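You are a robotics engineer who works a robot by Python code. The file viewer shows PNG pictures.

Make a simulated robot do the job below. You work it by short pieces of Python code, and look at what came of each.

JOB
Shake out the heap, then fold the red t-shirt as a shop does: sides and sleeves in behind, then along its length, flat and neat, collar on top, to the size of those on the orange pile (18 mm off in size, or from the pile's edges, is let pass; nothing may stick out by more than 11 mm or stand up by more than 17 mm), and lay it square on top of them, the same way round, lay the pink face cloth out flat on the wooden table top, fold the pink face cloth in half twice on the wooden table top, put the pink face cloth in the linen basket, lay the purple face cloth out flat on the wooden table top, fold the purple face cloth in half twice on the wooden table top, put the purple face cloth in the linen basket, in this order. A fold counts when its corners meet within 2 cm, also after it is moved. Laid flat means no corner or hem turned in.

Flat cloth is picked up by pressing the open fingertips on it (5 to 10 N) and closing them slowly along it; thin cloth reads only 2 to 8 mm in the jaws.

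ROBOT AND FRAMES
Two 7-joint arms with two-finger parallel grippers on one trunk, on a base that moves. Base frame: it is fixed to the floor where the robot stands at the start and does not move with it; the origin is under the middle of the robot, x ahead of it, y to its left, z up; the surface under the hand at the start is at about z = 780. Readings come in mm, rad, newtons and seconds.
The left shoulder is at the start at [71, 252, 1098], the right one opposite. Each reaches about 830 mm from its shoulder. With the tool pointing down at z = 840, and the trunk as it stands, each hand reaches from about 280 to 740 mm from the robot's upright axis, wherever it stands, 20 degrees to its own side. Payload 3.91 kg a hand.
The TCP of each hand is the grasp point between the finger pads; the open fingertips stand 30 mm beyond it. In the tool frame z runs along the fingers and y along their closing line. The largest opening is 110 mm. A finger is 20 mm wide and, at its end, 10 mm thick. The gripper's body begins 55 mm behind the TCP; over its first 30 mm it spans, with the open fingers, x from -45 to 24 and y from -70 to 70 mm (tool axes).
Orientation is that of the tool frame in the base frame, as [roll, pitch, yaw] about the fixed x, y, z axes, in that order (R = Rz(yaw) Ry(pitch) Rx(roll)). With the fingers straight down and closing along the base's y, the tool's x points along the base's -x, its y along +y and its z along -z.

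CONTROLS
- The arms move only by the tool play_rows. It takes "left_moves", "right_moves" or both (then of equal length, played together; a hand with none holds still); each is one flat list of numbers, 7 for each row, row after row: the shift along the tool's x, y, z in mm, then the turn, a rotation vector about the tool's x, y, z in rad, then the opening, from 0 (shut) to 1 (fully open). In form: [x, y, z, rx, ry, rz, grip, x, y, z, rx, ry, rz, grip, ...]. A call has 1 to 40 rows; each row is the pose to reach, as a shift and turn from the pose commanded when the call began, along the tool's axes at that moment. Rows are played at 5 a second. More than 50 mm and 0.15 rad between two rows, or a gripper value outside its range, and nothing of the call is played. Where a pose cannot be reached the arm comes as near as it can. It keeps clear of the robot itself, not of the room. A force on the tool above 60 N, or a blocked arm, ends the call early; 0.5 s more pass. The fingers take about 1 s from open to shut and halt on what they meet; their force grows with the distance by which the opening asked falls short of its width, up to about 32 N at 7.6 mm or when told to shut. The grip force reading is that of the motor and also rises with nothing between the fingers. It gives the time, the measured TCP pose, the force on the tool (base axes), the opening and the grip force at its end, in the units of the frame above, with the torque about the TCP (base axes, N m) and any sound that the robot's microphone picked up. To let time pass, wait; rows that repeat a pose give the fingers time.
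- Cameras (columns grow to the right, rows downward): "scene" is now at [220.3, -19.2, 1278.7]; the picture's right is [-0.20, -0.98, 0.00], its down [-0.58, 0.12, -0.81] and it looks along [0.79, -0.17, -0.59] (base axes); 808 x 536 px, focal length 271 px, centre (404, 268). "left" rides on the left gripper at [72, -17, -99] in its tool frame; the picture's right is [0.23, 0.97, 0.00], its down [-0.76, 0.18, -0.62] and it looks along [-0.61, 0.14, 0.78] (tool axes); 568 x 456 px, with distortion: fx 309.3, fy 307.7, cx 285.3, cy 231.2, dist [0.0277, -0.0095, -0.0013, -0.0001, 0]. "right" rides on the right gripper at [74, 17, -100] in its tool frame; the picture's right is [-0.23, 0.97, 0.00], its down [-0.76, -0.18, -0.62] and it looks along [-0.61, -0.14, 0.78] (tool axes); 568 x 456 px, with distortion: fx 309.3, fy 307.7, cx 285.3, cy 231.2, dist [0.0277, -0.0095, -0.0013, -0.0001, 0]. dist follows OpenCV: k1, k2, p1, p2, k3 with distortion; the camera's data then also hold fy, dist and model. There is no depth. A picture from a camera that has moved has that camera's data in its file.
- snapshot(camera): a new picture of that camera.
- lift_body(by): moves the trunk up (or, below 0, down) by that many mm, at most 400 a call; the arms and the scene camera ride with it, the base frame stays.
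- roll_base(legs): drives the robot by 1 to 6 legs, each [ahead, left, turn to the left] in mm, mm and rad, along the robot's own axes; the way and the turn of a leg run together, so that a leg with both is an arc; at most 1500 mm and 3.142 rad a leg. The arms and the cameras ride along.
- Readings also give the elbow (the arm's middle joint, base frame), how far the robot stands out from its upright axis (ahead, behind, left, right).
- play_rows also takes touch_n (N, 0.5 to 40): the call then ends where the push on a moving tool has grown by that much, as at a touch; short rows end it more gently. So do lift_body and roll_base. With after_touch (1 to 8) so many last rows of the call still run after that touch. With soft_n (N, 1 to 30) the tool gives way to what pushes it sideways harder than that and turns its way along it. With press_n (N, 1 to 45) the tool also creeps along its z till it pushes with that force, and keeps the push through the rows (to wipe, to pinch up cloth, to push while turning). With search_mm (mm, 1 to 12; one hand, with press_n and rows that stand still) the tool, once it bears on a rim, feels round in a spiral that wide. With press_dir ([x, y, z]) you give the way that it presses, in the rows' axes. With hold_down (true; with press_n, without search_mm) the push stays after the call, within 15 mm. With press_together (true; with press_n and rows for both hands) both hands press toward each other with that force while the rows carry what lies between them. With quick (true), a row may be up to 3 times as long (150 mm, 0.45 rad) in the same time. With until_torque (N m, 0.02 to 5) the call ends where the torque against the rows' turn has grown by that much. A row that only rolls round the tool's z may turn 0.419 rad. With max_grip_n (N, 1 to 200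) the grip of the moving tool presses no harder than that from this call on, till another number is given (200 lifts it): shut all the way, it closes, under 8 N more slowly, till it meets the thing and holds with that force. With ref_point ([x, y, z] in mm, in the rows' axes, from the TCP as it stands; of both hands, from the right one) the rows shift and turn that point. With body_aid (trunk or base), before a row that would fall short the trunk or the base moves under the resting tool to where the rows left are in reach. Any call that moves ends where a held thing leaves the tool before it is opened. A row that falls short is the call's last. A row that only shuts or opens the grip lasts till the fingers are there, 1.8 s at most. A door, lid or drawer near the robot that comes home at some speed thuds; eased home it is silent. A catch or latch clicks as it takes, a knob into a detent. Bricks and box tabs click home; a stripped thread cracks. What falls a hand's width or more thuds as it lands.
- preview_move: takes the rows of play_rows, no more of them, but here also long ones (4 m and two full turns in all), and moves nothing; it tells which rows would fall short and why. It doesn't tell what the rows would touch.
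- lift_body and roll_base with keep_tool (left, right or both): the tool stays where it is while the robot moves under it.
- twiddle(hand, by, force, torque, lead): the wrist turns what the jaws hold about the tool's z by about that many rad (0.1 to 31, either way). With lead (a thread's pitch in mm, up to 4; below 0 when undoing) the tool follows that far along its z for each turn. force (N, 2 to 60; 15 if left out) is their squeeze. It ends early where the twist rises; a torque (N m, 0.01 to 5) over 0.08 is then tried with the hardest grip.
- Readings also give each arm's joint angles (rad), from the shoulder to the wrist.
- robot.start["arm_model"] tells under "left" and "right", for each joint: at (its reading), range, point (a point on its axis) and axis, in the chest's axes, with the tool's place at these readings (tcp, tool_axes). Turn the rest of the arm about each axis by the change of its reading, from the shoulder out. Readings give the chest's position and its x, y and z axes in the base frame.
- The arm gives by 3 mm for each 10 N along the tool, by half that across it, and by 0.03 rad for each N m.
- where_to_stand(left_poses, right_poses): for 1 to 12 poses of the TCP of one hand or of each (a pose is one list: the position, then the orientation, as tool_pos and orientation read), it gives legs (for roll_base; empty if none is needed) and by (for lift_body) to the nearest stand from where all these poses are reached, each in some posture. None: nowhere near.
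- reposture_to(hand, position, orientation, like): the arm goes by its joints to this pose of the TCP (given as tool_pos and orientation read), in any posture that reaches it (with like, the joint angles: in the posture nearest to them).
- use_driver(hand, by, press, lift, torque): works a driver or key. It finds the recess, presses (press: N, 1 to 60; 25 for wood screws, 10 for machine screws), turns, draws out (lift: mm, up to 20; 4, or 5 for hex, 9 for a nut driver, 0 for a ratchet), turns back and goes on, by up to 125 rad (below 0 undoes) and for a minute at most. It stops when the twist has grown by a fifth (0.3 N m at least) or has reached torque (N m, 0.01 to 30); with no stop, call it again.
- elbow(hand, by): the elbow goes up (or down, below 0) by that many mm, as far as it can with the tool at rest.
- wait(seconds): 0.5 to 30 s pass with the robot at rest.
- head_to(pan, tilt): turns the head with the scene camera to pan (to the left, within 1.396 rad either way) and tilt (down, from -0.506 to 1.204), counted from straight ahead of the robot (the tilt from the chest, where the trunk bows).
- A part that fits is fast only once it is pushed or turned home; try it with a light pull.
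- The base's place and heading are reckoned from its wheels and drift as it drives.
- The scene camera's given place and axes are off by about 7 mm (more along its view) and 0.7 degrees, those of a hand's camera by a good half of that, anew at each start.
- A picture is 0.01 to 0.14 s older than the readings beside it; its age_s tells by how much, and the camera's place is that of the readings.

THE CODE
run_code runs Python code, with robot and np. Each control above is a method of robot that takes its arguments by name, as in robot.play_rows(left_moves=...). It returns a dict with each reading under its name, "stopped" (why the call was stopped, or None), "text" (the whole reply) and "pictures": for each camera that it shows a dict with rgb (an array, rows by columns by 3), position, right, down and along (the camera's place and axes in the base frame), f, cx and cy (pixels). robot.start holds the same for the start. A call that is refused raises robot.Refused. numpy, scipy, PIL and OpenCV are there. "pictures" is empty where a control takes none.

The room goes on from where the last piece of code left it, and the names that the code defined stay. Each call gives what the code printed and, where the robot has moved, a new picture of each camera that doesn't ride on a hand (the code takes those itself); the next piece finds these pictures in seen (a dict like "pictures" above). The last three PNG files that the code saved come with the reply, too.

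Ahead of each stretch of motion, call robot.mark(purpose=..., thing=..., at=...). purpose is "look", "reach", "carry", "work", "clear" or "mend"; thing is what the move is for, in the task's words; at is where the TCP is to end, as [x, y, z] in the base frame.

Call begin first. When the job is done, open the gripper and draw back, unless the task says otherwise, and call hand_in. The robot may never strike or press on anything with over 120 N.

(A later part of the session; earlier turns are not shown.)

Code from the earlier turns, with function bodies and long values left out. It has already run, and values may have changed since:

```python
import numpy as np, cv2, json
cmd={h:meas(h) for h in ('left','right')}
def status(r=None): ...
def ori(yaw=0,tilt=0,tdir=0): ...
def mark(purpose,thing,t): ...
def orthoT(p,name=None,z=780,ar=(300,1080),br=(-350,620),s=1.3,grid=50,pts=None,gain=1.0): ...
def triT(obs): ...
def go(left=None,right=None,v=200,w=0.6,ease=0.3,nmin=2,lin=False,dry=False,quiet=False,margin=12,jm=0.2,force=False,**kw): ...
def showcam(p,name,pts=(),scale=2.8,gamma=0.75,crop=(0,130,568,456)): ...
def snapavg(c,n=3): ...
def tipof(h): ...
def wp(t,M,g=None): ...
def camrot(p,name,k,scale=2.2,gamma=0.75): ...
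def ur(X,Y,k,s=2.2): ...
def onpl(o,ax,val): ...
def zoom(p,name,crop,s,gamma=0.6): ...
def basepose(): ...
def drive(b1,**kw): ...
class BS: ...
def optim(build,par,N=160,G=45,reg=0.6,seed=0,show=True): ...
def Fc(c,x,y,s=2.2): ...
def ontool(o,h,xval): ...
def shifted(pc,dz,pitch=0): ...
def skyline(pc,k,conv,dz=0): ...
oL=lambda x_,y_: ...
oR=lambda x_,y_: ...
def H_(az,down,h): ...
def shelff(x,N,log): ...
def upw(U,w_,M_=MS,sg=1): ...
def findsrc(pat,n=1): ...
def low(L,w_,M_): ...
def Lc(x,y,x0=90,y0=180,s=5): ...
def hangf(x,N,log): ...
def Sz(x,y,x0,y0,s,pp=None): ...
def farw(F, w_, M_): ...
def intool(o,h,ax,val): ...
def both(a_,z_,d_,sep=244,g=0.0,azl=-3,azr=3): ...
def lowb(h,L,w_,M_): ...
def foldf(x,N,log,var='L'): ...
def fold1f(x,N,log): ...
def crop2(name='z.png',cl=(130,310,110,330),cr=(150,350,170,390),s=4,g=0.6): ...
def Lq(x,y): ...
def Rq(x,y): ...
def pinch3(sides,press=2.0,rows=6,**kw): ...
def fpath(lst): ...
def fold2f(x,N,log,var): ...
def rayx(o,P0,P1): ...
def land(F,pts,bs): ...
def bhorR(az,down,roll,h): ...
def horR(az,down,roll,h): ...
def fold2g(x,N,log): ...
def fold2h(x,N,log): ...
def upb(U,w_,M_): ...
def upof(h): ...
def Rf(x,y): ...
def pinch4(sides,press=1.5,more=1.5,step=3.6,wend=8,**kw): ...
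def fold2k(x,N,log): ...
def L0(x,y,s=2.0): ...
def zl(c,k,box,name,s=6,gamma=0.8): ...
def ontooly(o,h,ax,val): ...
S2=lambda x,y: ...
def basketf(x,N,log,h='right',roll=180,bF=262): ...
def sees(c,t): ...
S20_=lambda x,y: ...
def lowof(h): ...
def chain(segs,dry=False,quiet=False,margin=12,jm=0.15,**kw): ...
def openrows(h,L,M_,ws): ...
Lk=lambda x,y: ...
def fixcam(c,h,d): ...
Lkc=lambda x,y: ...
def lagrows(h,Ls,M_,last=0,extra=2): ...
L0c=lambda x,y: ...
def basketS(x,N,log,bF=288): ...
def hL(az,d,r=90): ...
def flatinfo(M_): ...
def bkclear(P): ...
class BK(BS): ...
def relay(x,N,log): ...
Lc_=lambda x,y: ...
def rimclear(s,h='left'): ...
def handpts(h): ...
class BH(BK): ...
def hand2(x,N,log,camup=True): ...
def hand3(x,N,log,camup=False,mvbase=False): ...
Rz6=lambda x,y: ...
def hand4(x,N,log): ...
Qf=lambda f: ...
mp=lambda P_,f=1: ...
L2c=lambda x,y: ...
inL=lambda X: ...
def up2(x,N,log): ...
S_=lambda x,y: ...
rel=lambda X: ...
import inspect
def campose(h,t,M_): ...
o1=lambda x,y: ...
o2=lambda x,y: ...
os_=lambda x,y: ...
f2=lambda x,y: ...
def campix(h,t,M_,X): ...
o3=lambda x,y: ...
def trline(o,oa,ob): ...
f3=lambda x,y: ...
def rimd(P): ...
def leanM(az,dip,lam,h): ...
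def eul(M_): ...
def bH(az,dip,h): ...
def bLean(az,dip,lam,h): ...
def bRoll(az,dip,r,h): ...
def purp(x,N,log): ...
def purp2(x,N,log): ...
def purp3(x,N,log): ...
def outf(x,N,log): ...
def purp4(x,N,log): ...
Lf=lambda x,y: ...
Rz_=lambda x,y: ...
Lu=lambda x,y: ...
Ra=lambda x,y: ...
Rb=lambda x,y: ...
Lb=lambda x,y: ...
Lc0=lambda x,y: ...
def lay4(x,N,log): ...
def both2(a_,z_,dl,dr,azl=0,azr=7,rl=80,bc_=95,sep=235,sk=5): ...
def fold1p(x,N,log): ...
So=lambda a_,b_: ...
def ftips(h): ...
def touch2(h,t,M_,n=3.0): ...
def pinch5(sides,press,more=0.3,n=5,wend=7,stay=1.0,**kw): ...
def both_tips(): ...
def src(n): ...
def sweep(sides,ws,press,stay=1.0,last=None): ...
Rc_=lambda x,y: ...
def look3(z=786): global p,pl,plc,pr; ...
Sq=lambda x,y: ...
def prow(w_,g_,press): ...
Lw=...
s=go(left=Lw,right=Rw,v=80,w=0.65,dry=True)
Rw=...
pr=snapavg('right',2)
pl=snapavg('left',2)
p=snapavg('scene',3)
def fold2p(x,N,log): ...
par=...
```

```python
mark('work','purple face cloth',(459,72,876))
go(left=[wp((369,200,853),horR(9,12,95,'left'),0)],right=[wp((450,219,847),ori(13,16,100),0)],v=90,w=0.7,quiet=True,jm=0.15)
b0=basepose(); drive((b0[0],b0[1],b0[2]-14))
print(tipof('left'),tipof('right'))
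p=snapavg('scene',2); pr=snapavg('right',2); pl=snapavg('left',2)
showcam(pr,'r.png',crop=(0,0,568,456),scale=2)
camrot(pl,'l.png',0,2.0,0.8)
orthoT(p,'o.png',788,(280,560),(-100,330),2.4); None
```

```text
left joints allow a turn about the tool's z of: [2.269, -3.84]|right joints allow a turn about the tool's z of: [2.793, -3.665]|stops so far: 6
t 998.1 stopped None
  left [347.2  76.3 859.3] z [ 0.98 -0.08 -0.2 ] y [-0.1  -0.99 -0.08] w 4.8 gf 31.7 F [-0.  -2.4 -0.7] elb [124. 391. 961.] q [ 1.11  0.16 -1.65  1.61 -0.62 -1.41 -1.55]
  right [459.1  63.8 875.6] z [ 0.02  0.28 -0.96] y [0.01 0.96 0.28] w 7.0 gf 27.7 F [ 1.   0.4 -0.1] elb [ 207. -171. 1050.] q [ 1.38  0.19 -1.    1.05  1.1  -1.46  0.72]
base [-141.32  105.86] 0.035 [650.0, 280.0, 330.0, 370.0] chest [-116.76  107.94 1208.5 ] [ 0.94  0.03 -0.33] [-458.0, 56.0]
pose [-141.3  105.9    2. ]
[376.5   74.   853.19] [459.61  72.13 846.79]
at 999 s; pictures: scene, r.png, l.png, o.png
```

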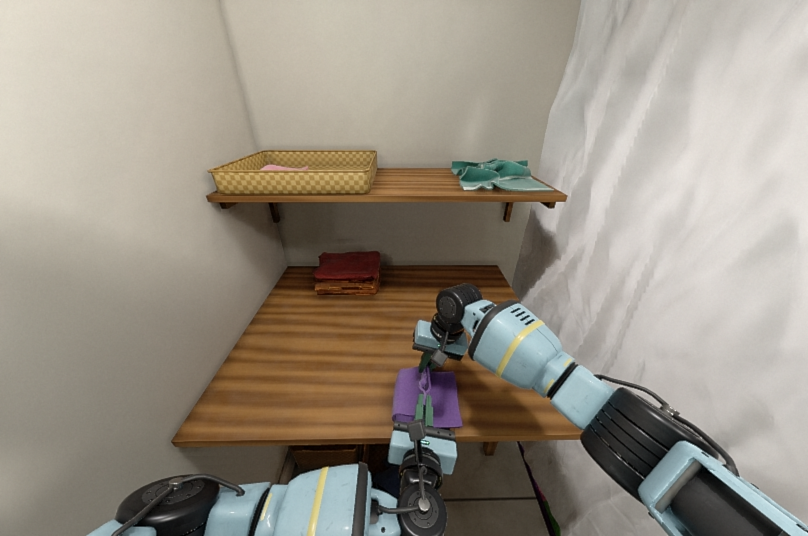

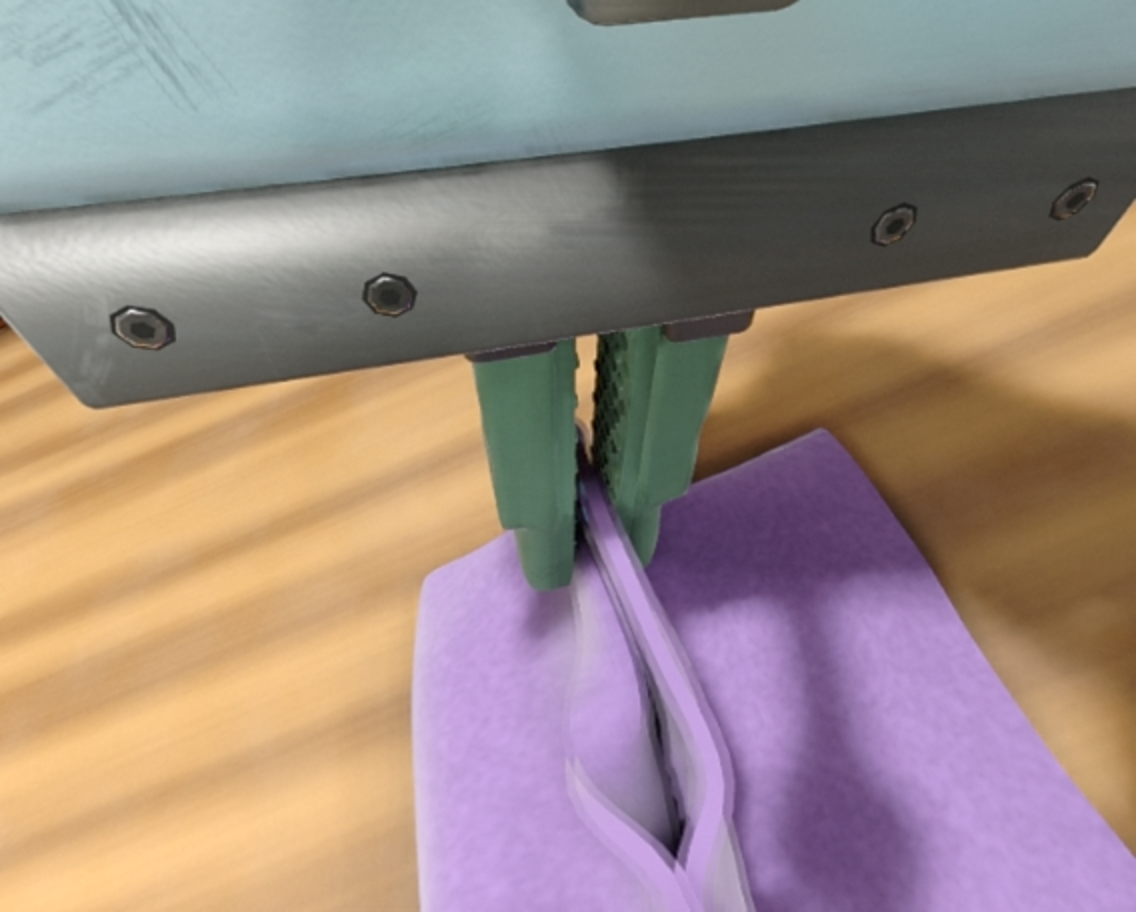

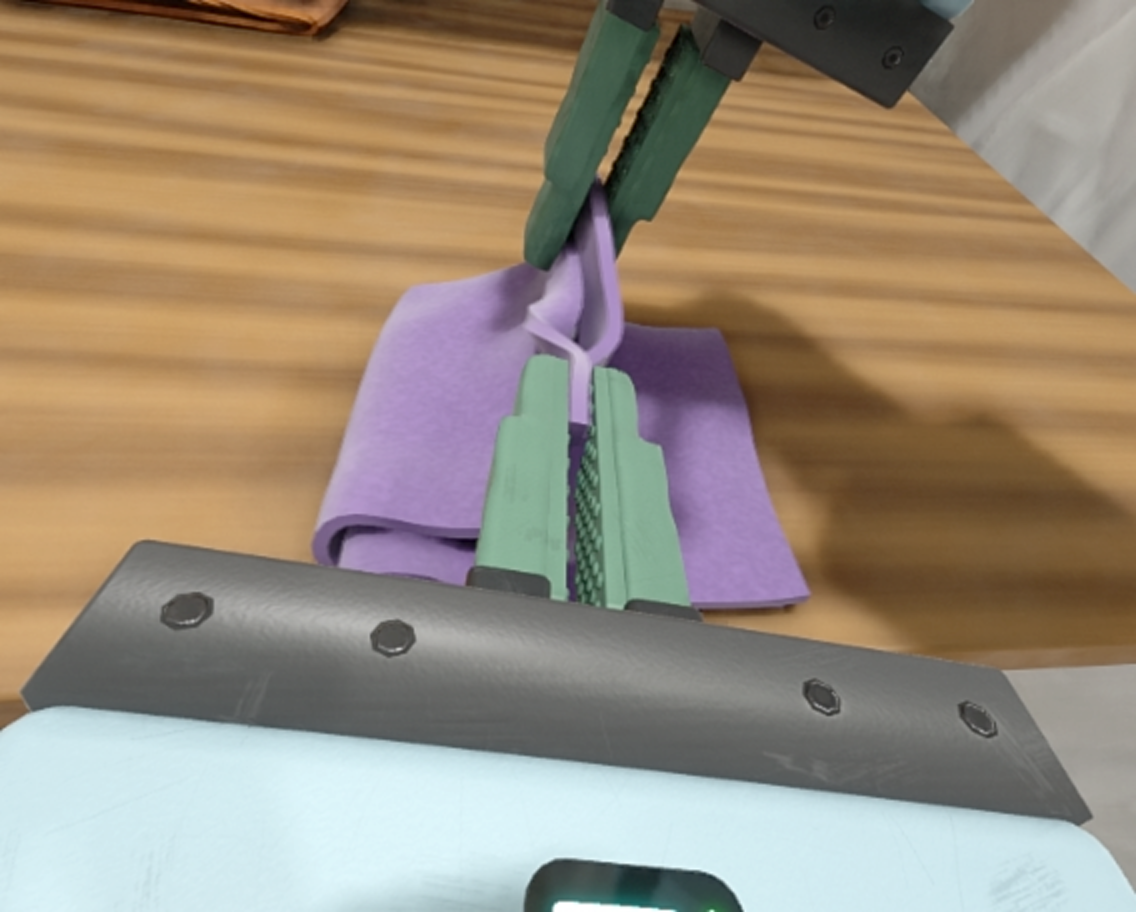

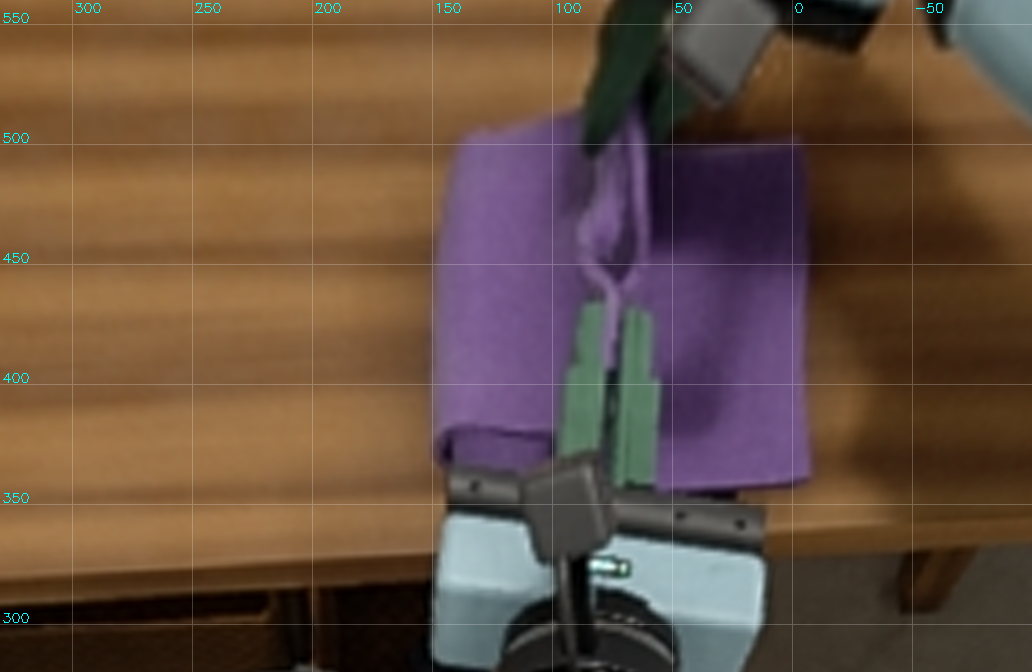

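```python
plc=fixcam(pl,'left',(4.5,0,2.3))
def L0(x,y): return Fc(plc,x,y,2)
def L0u(x,y): return Fc(pl,x,y,2)
print('near right top', onpl(L0(808,596),2,792), onpl(L0u(808,596),2,792))
print('far right', onpl(L0(720,330),2,795), onpl(Rf(822,430),2,795), triT([L0(720,330),Rf(822,430)]))
print('right hem by R cam',[onpl(Rf(*q),2,790) for q in ((930,565),(1030,720),(1130,845))])
print('held corner', ontool(L0(579,425),'left',10), 'fingertip',ontool(L0(567,357),'left',10))
print('held crease corner R', ontool(Rf(580,424),'right',-25), ontool(Rf(580,424),'right',-20))
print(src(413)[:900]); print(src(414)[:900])
zl(plc,0,(680,500,880,680),'l.png',5)
```

```text
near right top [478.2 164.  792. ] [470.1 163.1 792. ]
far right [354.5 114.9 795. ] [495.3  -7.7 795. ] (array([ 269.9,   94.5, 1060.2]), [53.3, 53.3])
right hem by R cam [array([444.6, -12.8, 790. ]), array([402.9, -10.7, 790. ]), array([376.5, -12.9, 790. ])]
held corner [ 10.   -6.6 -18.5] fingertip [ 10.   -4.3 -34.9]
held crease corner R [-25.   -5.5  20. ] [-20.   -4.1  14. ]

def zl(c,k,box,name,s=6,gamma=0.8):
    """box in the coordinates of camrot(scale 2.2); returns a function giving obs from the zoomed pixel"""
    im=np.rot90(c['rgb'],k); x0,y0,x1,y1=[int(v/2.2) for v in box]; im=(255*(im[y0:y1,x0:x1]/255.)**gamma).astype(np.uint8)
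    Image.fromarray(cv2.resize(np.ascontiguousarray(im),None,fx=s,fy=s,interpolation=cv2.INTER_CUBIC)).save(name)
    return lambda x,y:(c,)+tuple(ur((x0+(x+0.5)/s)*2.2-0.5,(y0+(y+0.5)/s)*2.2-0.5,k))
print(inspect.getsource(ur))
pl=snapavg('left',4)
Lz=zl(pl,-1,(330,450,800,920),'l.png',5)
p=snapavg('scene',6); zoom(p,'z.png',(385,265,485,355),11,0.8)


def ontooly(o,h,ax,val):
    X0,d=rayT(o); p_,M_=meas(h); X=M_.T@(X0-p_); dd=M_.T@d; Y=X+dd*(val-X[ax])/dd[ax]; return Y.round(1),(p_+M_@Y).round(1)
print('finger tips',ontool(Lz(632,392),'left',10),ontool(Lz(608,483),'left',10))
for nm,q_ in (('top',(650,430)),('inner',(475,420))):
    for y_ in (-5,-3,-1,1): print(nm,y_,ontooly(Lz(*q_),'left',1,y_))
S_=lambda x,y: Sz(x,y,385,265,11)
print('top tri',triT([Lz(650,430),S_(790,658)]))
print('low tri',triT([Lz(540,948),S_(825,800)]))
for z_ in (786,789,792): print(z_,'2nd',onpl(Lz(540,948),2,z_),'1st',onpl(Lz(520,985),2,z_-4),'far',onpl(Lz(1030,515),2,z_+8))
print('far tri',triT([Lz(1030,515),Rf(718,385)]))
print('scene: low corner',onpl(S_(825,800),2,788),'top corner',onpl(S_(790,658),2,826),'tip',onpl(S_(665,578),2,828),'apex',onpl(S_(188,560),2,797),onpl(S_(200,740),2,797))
at 999 s; pictures: l.png
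```

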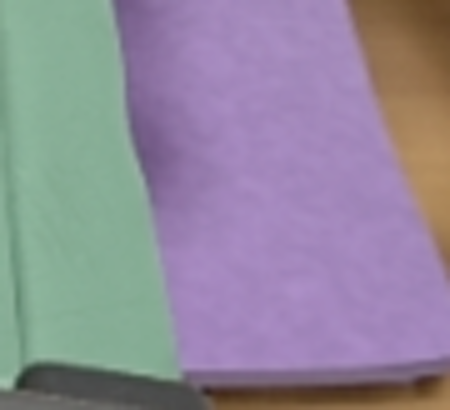

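```python
def L0(x,y): return (plc,(x+0.5)/2-0.5,(y+0.5)/2-0.5)
def L0u(x,y): return (pl,(x+0.5)/2-0.5,(y+0.5)/2-0.5)
print('near right top', onpl(L0(808,596),2,792), onpl(L0u(808,596),2,792), 'bottom',onpl(L0(795,605),2,784))
print('far right', onpl(L0(720,330),2,795), onpl(Rf(822,430),2,795), triT([L0(720,330),Rf(822,430)]))
print('held corner', ontool(L0(579,425),'left',10), 'fingertip',ontool(L0(567,357),'left',10))
print('scene near right', onpl((p,462,426.5),2,790))
```

```text
near right top [354.6  -9.4 792. ] [349.3  -6.3 792. ] bottom [355.4  -8.6 784. ]
far right [487.1  -6.1 795. ] [495.3  -7.7 795. ] (array([501.9, -12.3, 784. ]), [0.5, 0.5])
held corner [10.  -2.2  2.5] fingertip [10.  -5.1 30.8]
scene near right [358.1  -6.8 790. ]
at 999 s; pictures: none, as the robot has not moved
```

```python
mark('work','purple face cloth',(461,-4,836))
Lw=[wp((377,52,840),horR(-2,14,128,'left'),0),wp((377,19,819),horR(-5,15,160,'left'),0)]
Rw=[wp((460,52,833),ori(3,33,93),0),wp((461,21,816),ori(3,46,93),0)]
go(left=Lw,right=Rw,v=90,w=0.65,jm=0.15)
print(tipof('left'),tipof('right'))
p=snapavg('scene',5); pr=snapavg('right',2); pl=snapavg('left',3); plc=fixcam(pl,'left',(4.5,0,2.3))
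showcam(pr,'r.png',crop=(0,0,568,456),scale=2)
camrot(pl,'l.png',-1,2.2,0.8)
zoom(p,'z.png',(380,355,480,445),11,0.8)
```

```text
sim left ikerr 0.1 jm 0.33 j2 {'table': (57, 'body')} q [ 1.29 -0.07 -1.93  1.37 -0.35 -1.46 -2.44] elb [ 158.  319. 1002.]
  sim right ikerr 0.1 jm 0.56 j6 {'table': (53, 'body')} q [ 1.2   0.31 -0.72  0.87  1.5  -1.33  0.15] elb [ 174. -216. 1009.]
  arm-arm 77
left joints allow a turn about the tool's z of: [0.873, -4.189]|right joints allow a turn about the tool's z of: [2.793, -3.142]|stops so far: 6
t 1001.3 stopped None
  left [348.1  22.  826.8] z [ 0.96 -0.08 -0.26] y [-0.27 -0.32 -0.91] w 4.8 gf 31.5 F [ 0.3 -2.5 -0.3] elb [ 158.  321. 1001.] q [ 1.28 -0.07 -1.92  1.37 -0.35 -1.46 -2.45]
  right [462.5   0.2 837. ] z [-0.04  0.72 -0.69] y [-0.03  0.69  0.72] w 7.0 gf 27.3 F [0.8 0.9 0.1] elb [ 174. -214. 1009.] q [ 1.2   0.3  -0.7   0.87  1.49 -1.34  0.15]
[377.  19. 819.] [461.  21. 816.]
at 1001 s; pictures: scene, r.png, l.png, z.png
```

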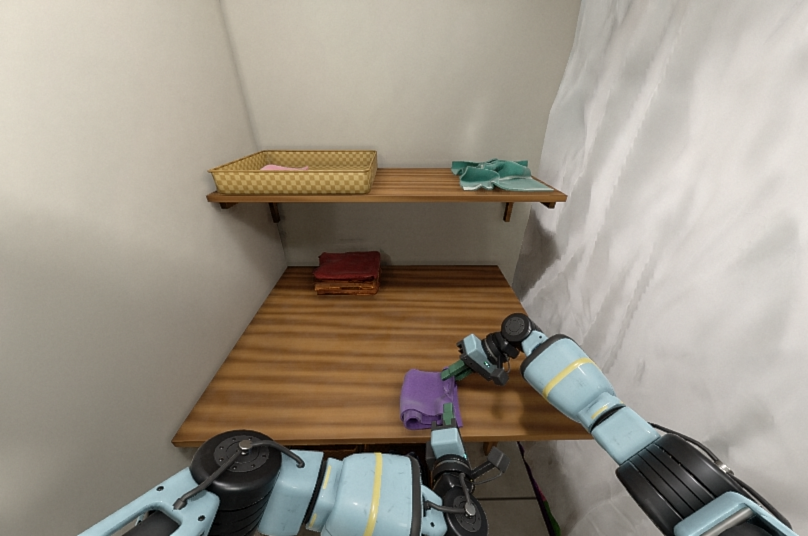

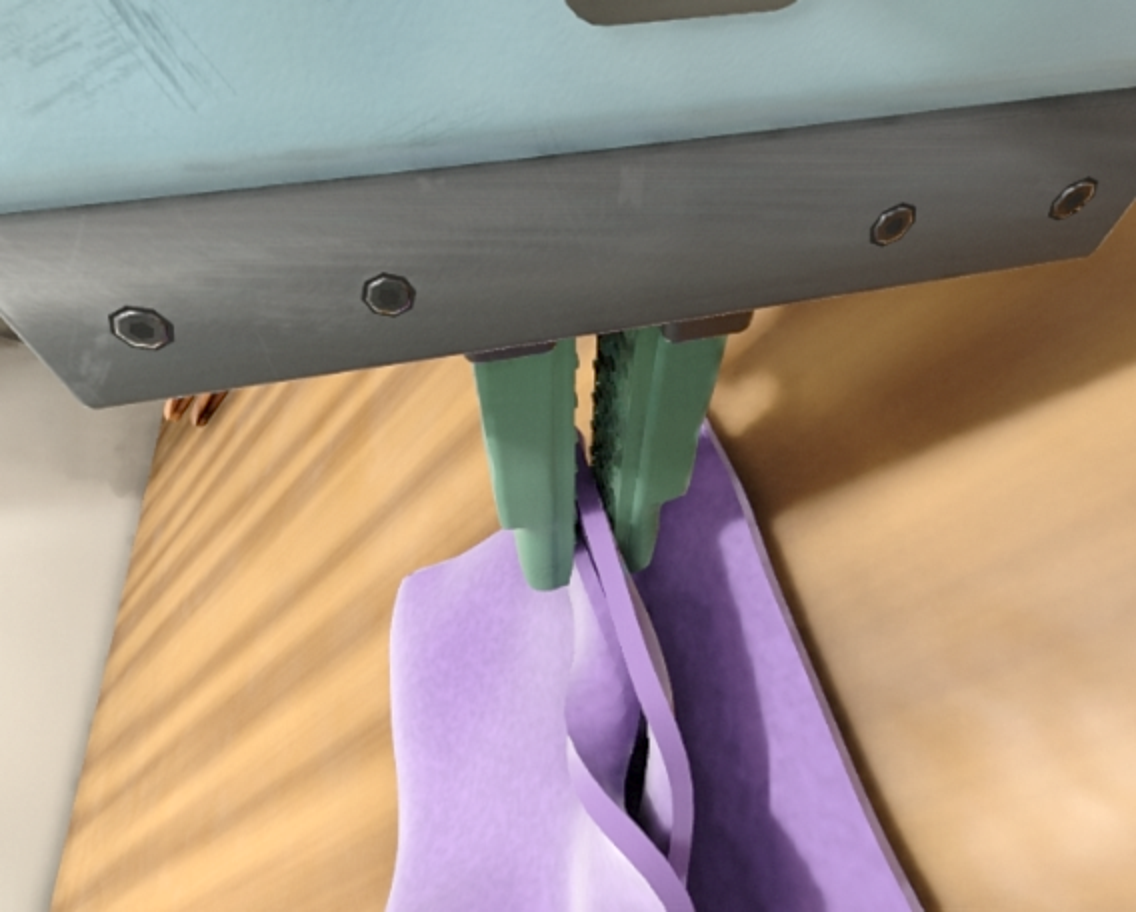

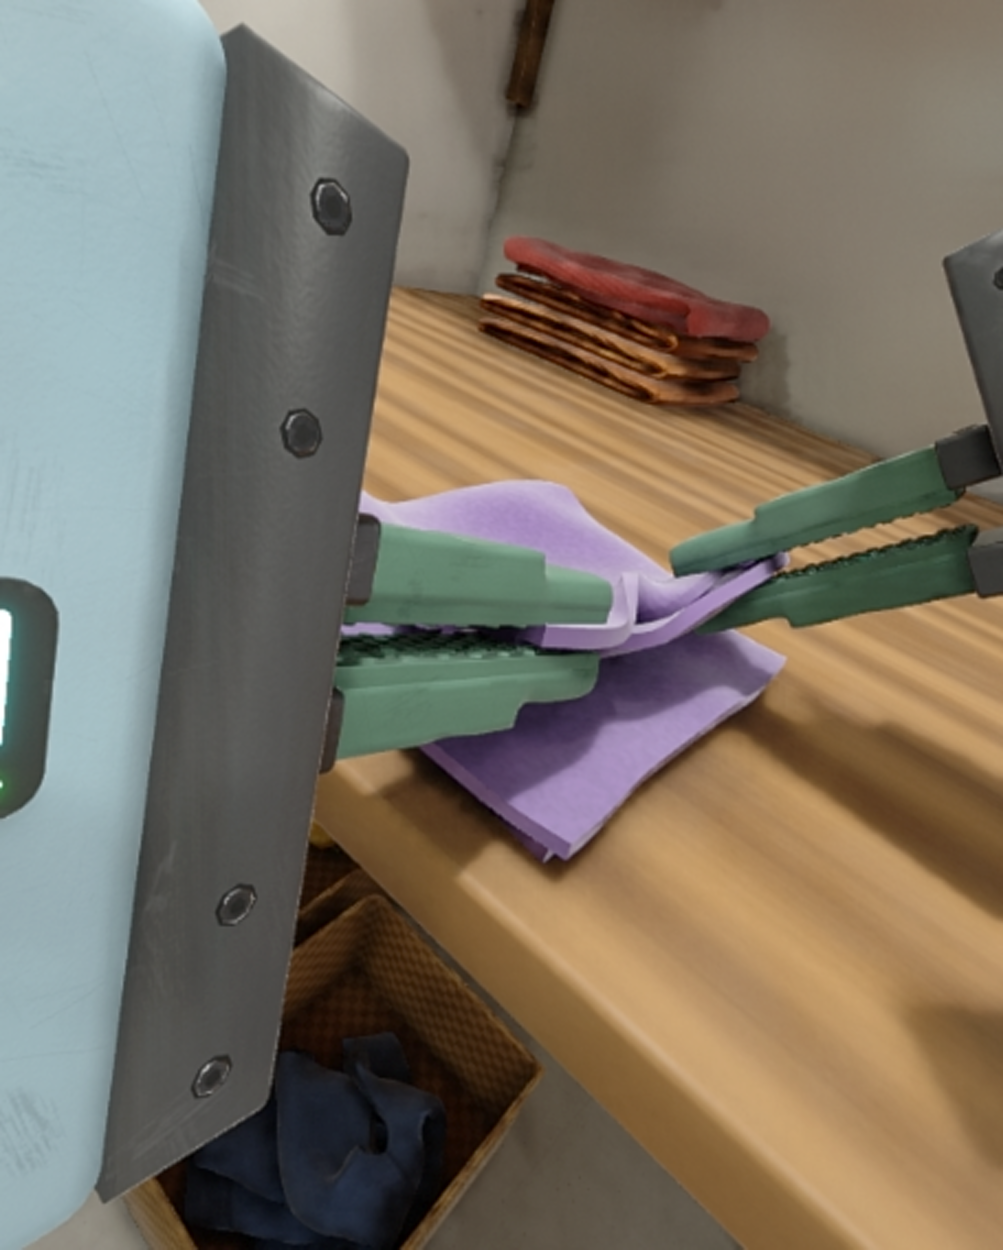

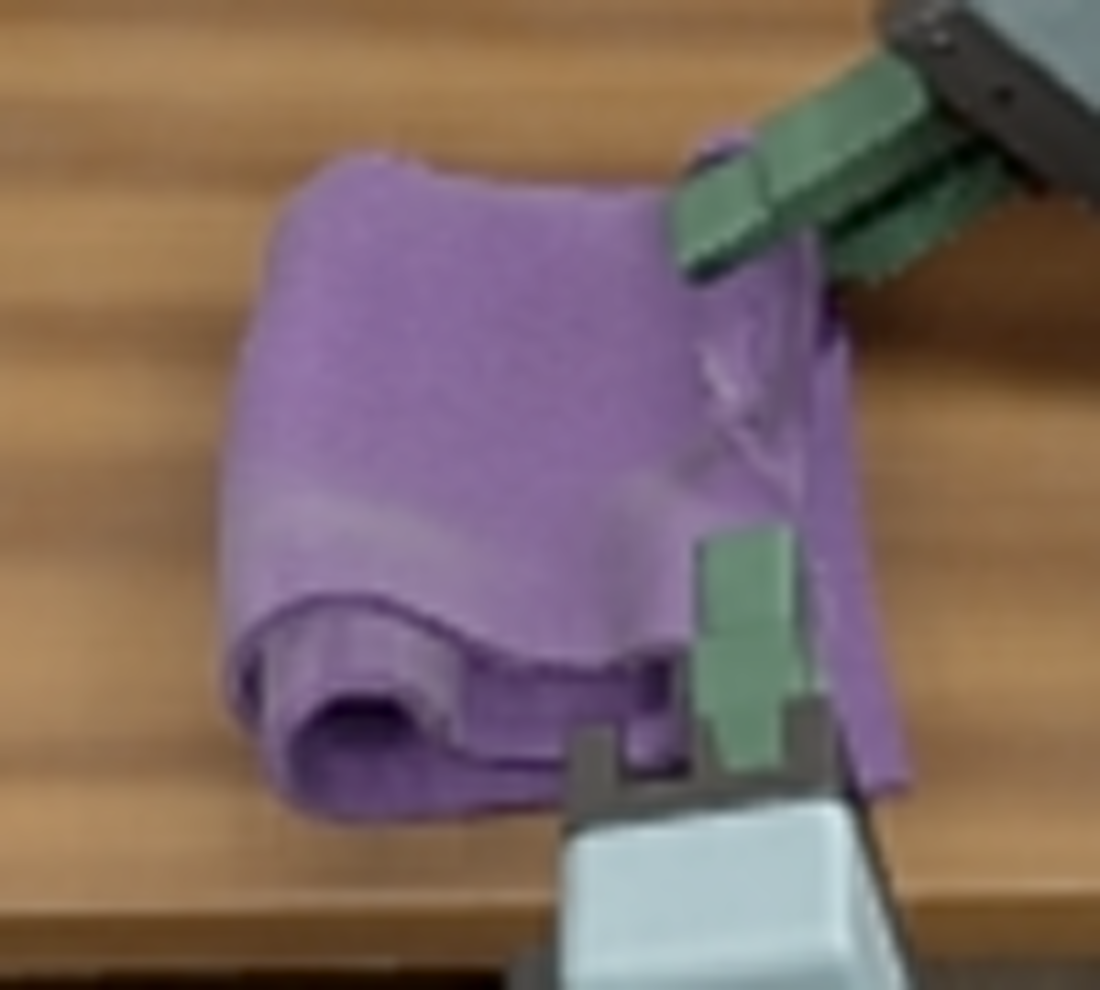

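```python
Lz=zl(pl,-1,(400,520,850,920),'l.png',5)
def Lm(x,y,c=None): return ((c or pl),)+tuple(ur(x,y,-1))
S_=lambda x,y: Sz(x,y,380,355,11)
print('layer2 corner', [onpl(Lm(569,845),2,z_) for z_ in (788,791)], 'layer1',onpl(Lm(548,853),2,784))
print('tri', triT([Lm(569,845),S_(912,783)]))
print('far lower', [onpl(Lm(785,660),2,z_) for z_ in (790,795)])
print('held top corner',ontooly(Lm(545,635),'left',1,-1),ontool(Lm(545,635),'left',10))
print('held crease', triT([Lm(787,557),Rf(580,436)]), triT([Lm(787,557),S_(740,135)]))
print('R cam lower hem',[onpl(Rf(*q),2,790) for q in ((705,420),(760,540),(840,720),(918,905))])
print('R cam held hem mid',triT([Lm(680,622),Rf(672,735)]))
```

```text
layer2 corner [array([352.3,  -4.9, 788. ]), array([349.6,  -5.7, 791. ])] layer1 [350.3  -2.1 784. ]
tri (array([355.6,  -7.1, 789.6]), [4.2, 4.2])
far lower [array([479.8,  -5.5, 790. ]), array([469.1,  -7. , 795. ])]
held top corner (array([ 5. , -1. ,  3.8]), array([352.1,  17.3, 828.4])) [10.  -2.2 -3.9]
held crease (array([481.3,  10.4, 821.1]), [0.3, 0.3]) (array([491.5,  13.3, 817.6]), [0.6, 0.6])
R cam lower hem [array([486.5,  -8.1, 790. ]), array([450.1,  -8.7, 790. ]), array([411.2,  -8.9, 790. ]), array([382.8,  -8.4, 790. ])]
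R cam held hem mid (array([414.4,  12.9, 814.3]), [0.4, 0.4])
at 1001 s; pictures: l.png
```

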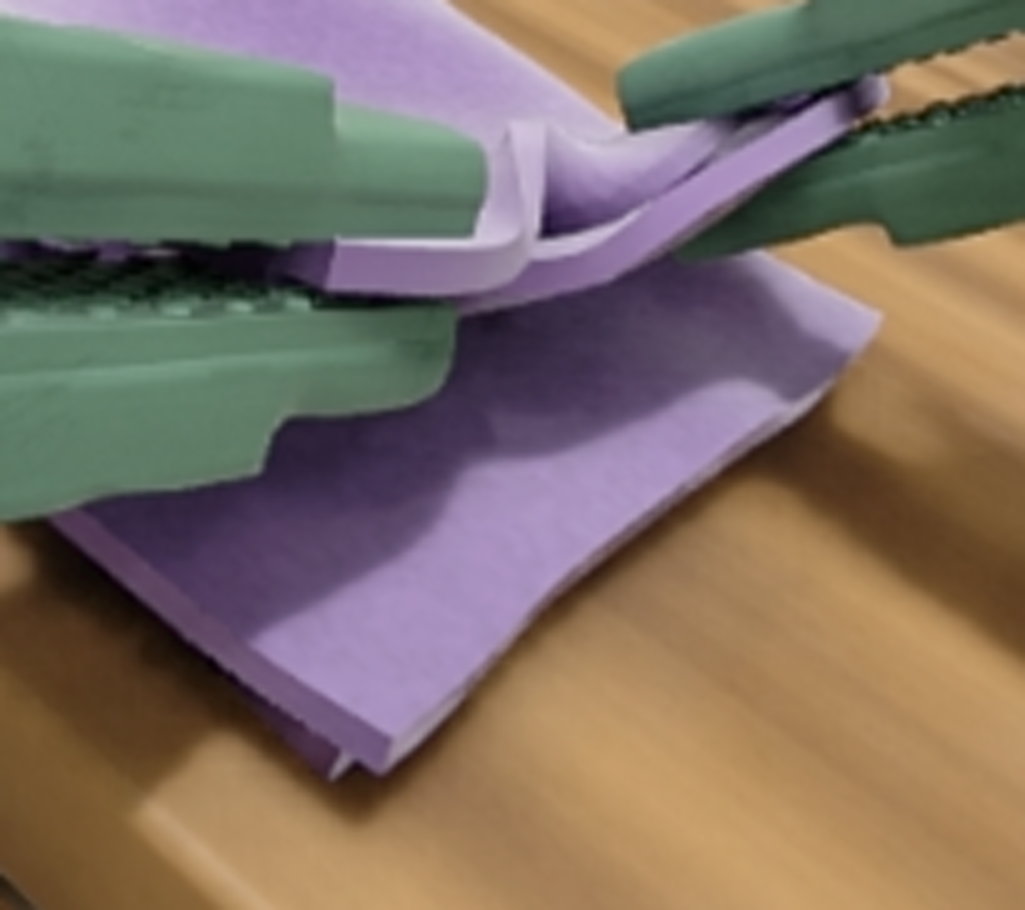

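```python
mark('work','purple face cloth',(461,-16,830))
go(left=[wp((374.5,2,809),horR(-5,14,167,'left'),0)],right=[wp((459.5,7,811),ori(3,50,93),0)],v=45,w=0.4,jm=0.15)
print(tipof('left'),tipof('right'))
p=snapavg('scene',5); pr=snapavg('right',2); pl=snapavg('left',3)
showcam(pr,'r.png',crop=(0,0,568,456),scale=2)
Lz=zl(pl,-1,(400,470,850,870),'l.png',5)
zoom(p,'z.png',(380,355,480,445),11,0.8)
```

```text
sim left ikerr 0.0 jm 0.26 j2 {'table': (56, 'body')} q [ 1.27 -0.14 -1.97  1.27 -0.35 -1.45 -2.52] elb [ 152.  297. 1000.]
  sim right ikerr 0.1 jm 0.62 j4 {'table': (41, 'body')} q [ 1.18  0.31 -0.66  0.82  1.55 -1.36  0.05] elb [ 170. -219. 1005.]
  arm-arm 87
left joints allow a turn about the tool's z of: [0.698, -4.189]|right joints allow a turn about the tool's z of: [2.967, -2.967]|stops so far: 6
t 1002.7 stopped None
  left [345.8   5.4 816.6] z [ 0.97 -0.09 -0.24] y [-0.26 -0.21 -0.94] w 4.8 gf 32.1 F [ 0.4 -2.4 -0.5] elb [ 152.  299. 1000.] q [ 1.27 -0.13 -1.96  1.28 -0.35 -1.44 -2.52]
  right [460.9 -15.1 829.9] z [-0.04  0.77 -0.64] y [-0.03  0.64  0.77] w 7.0 gf 27.4 F [1.  0.9 0.3] elb [ 170. -218. 1005.] q [ 1.18  0.31 -0.66  0.81  1.55 -1.36  0.05]
[374.5   2.  809. ] [459.5   7.  811. ]
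at 1003 s; pictures: scene, r.png, l.png, z.png
```

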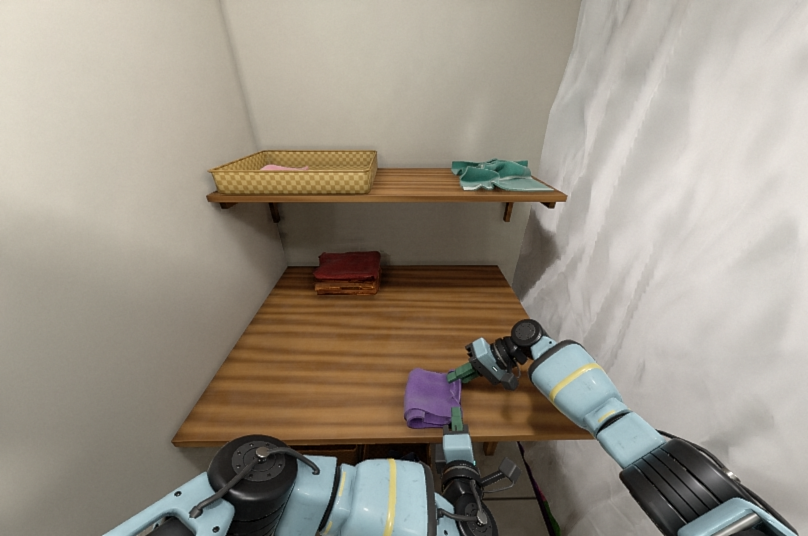

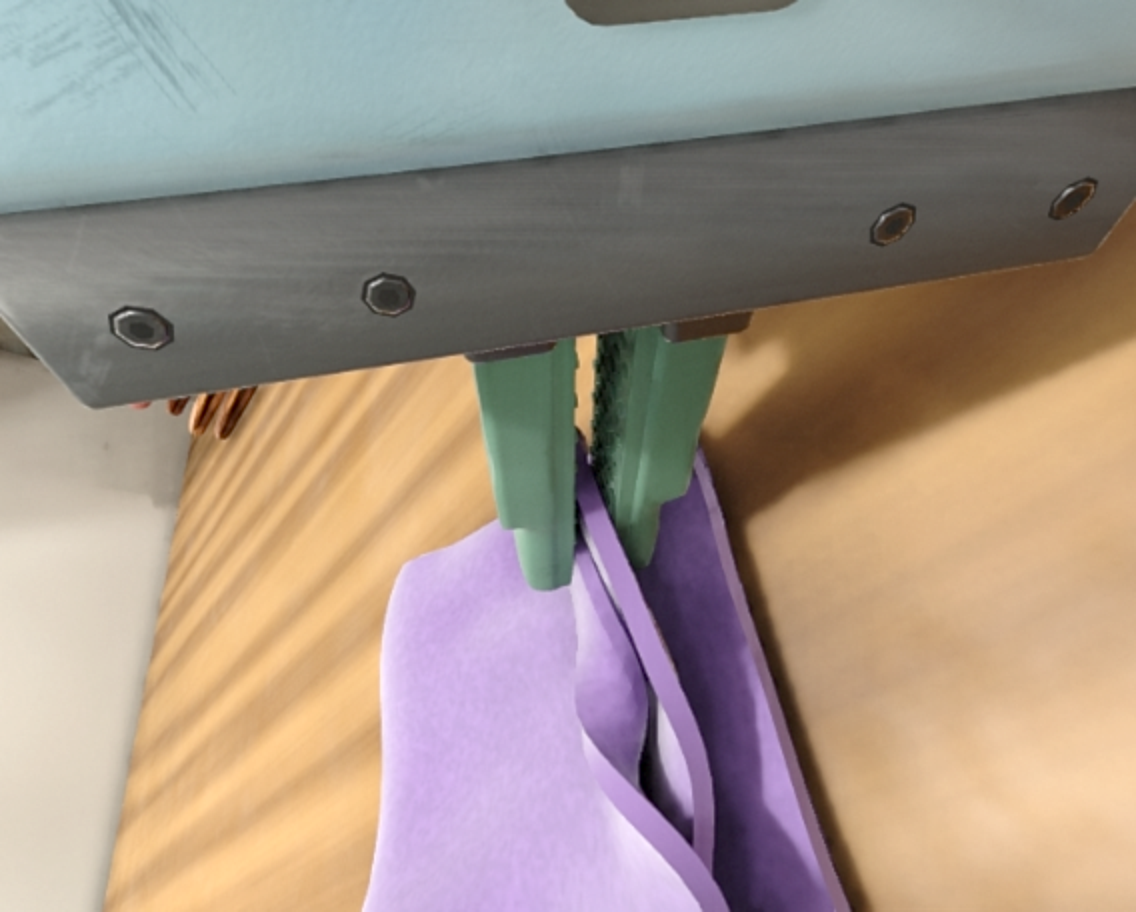

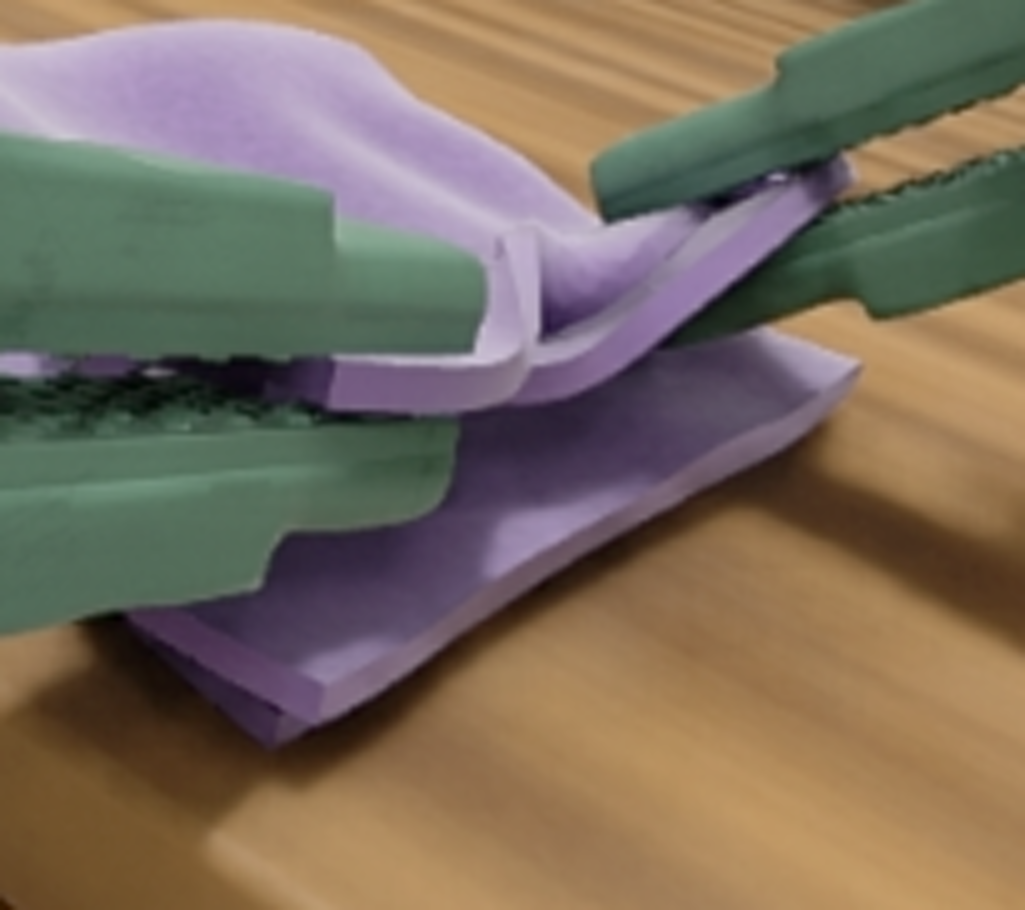

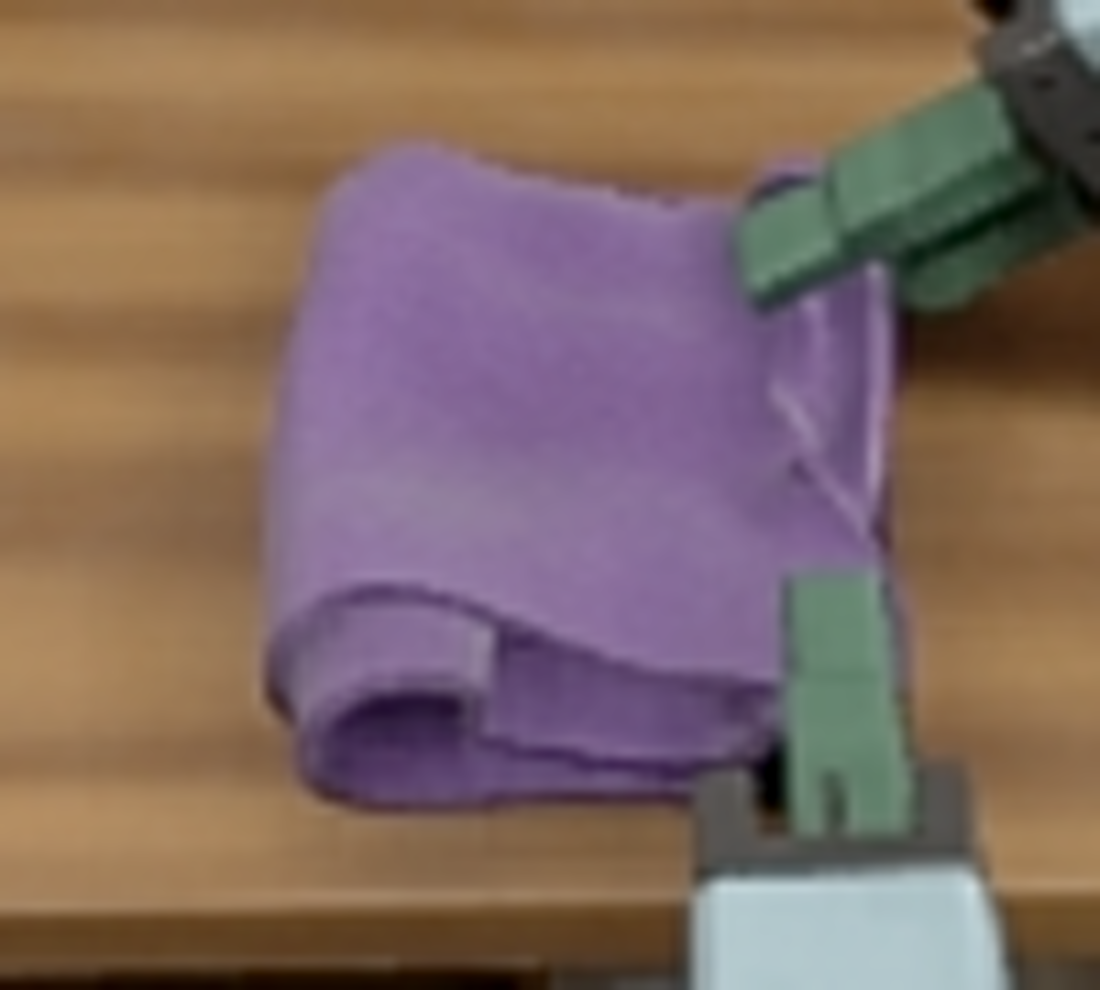

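```python
print('layer2 corner', [onpl(Lz(322,700),2,z_) for z_ in (788,790)], 'layer1',onpl(Lz(277,730),2,783))
print('held top corner',[ontooly(Lz(331,385),'left',1,y_) for y_ in (-1.5,-0.5,0.5)])
print('far lower', [onpl(Lz(860,367),2,z_) for z_ in (790,795)])
print('held crease', triT([Lz(848,165),Rf(580,436)]))
print('R cam lower hem',[onpl(Rf(*q),2,790) for q in ((700,455),(740,600),(790,760),(840,905))])
print('layer 3 hem mid',triT([Lz(590,385),Rf(705,770)]), triT([Lz(700,285),Rf(650,630)]))
print('finger', ontooly(Lz(458,420),'left',0,10), ontooly(Lz(475,352),'left',0,10))
```

```text
layer2 corner [array([348. ,  -7.5, 788. ]), array([345.7,  -8.6, 790. ])] layer1 [346.8  -4.5 783. ]
held top corner [(array([10.2, -1.5, -4.2]), array([341.8,  -3.8, 821.3])), (array([ 6.3, -0.5,  1.8]), array([347.4,  -0.7, 818. ])), (array([2.3, 0.5, 7.8]), array([353.1,   2.4, 814.7]))]
far lower [array([474. , -17.1, 790. ]), array([460.9, -19.4, 795. ])]
held crease (array([478.6,  -4.1, 815.8]), [0.5, 0.5])
R cam lower hem [array([471.4, -18.5, 790. ]), array([435.4, -14.3, 790. ]), array([404.7, -11.8, 790. ]), array([383. , -10.8, 790. ])]
layer 3 hem mid (array([406.2,  -1.5, 801.1]), [0.8, 0.8]) (array([431.9,  -2.7, 807.7]), [0.2, 0.2])
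finger (array([10.,  2., 18.]), array([362.3,  -6.3, 812.5])) (array([10. , -4.3, 18.5]), array([364.4,  -5.1, 818.4]))
at 1003 s; pictures: none, as the robot has not moved
```

```python
Mr=cmd['right'][1]; Ml=cmd['left'][1]; Lr=lowof('right'); Ll=lowof('left')
mark('clear','purple face cloth',(450,-110,900))
chain([dict(right=openrows('right',Lr,Mr,[14,21]),rows=True),
       dict(right=[lowb('right',Lr+[1,-26,5],23,Mr),wp((457,-60,843),ori(2,45,75),0.25)],v=70,ease=0.15)],quiet=True); status()
p=snapavg('scene',5); pr=snapavg('right',3); pl=snapavg('left',3)
showcam(pr,'r.png',crop=(0,0,568,456),scale=2)
Lz=zl(pl,-1,(400,470,850,870),'l.png',5)
zoom(p,'z.png',(380,355,480,445),11,0.8)
```

```text
right joints allow a turn about the tool's z of: [2.793, -3.142]|stops so far: 6
t 1005.2 stopped None
  left [345.6   5.5 816.5] z [ 0.97 -0.09 -0.24] y [-0.26 -0.21 -0.94] w 4.8 gf 31.6 F [-0.1 -2.4 -0.8] elb [ 152.  299. 1000.] q [ 1.27 -0.13 -1.97  1.28 -0.35 -1.44 -2.52]
  right [450.9 -80.  864.4] z [ 0.18  0.68 -0.71] y [-0.11  0.73  0.68] w 27.5 gf 0.1 F [ 1.1  0.5 -0.1] elb [ 121. -300.  996.] q [ 1.03  0.57 -0.63  1.28  1.46 -1.2   0.22]
at 1005 s; pictures: scene, r.png, l.png, z.png
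```

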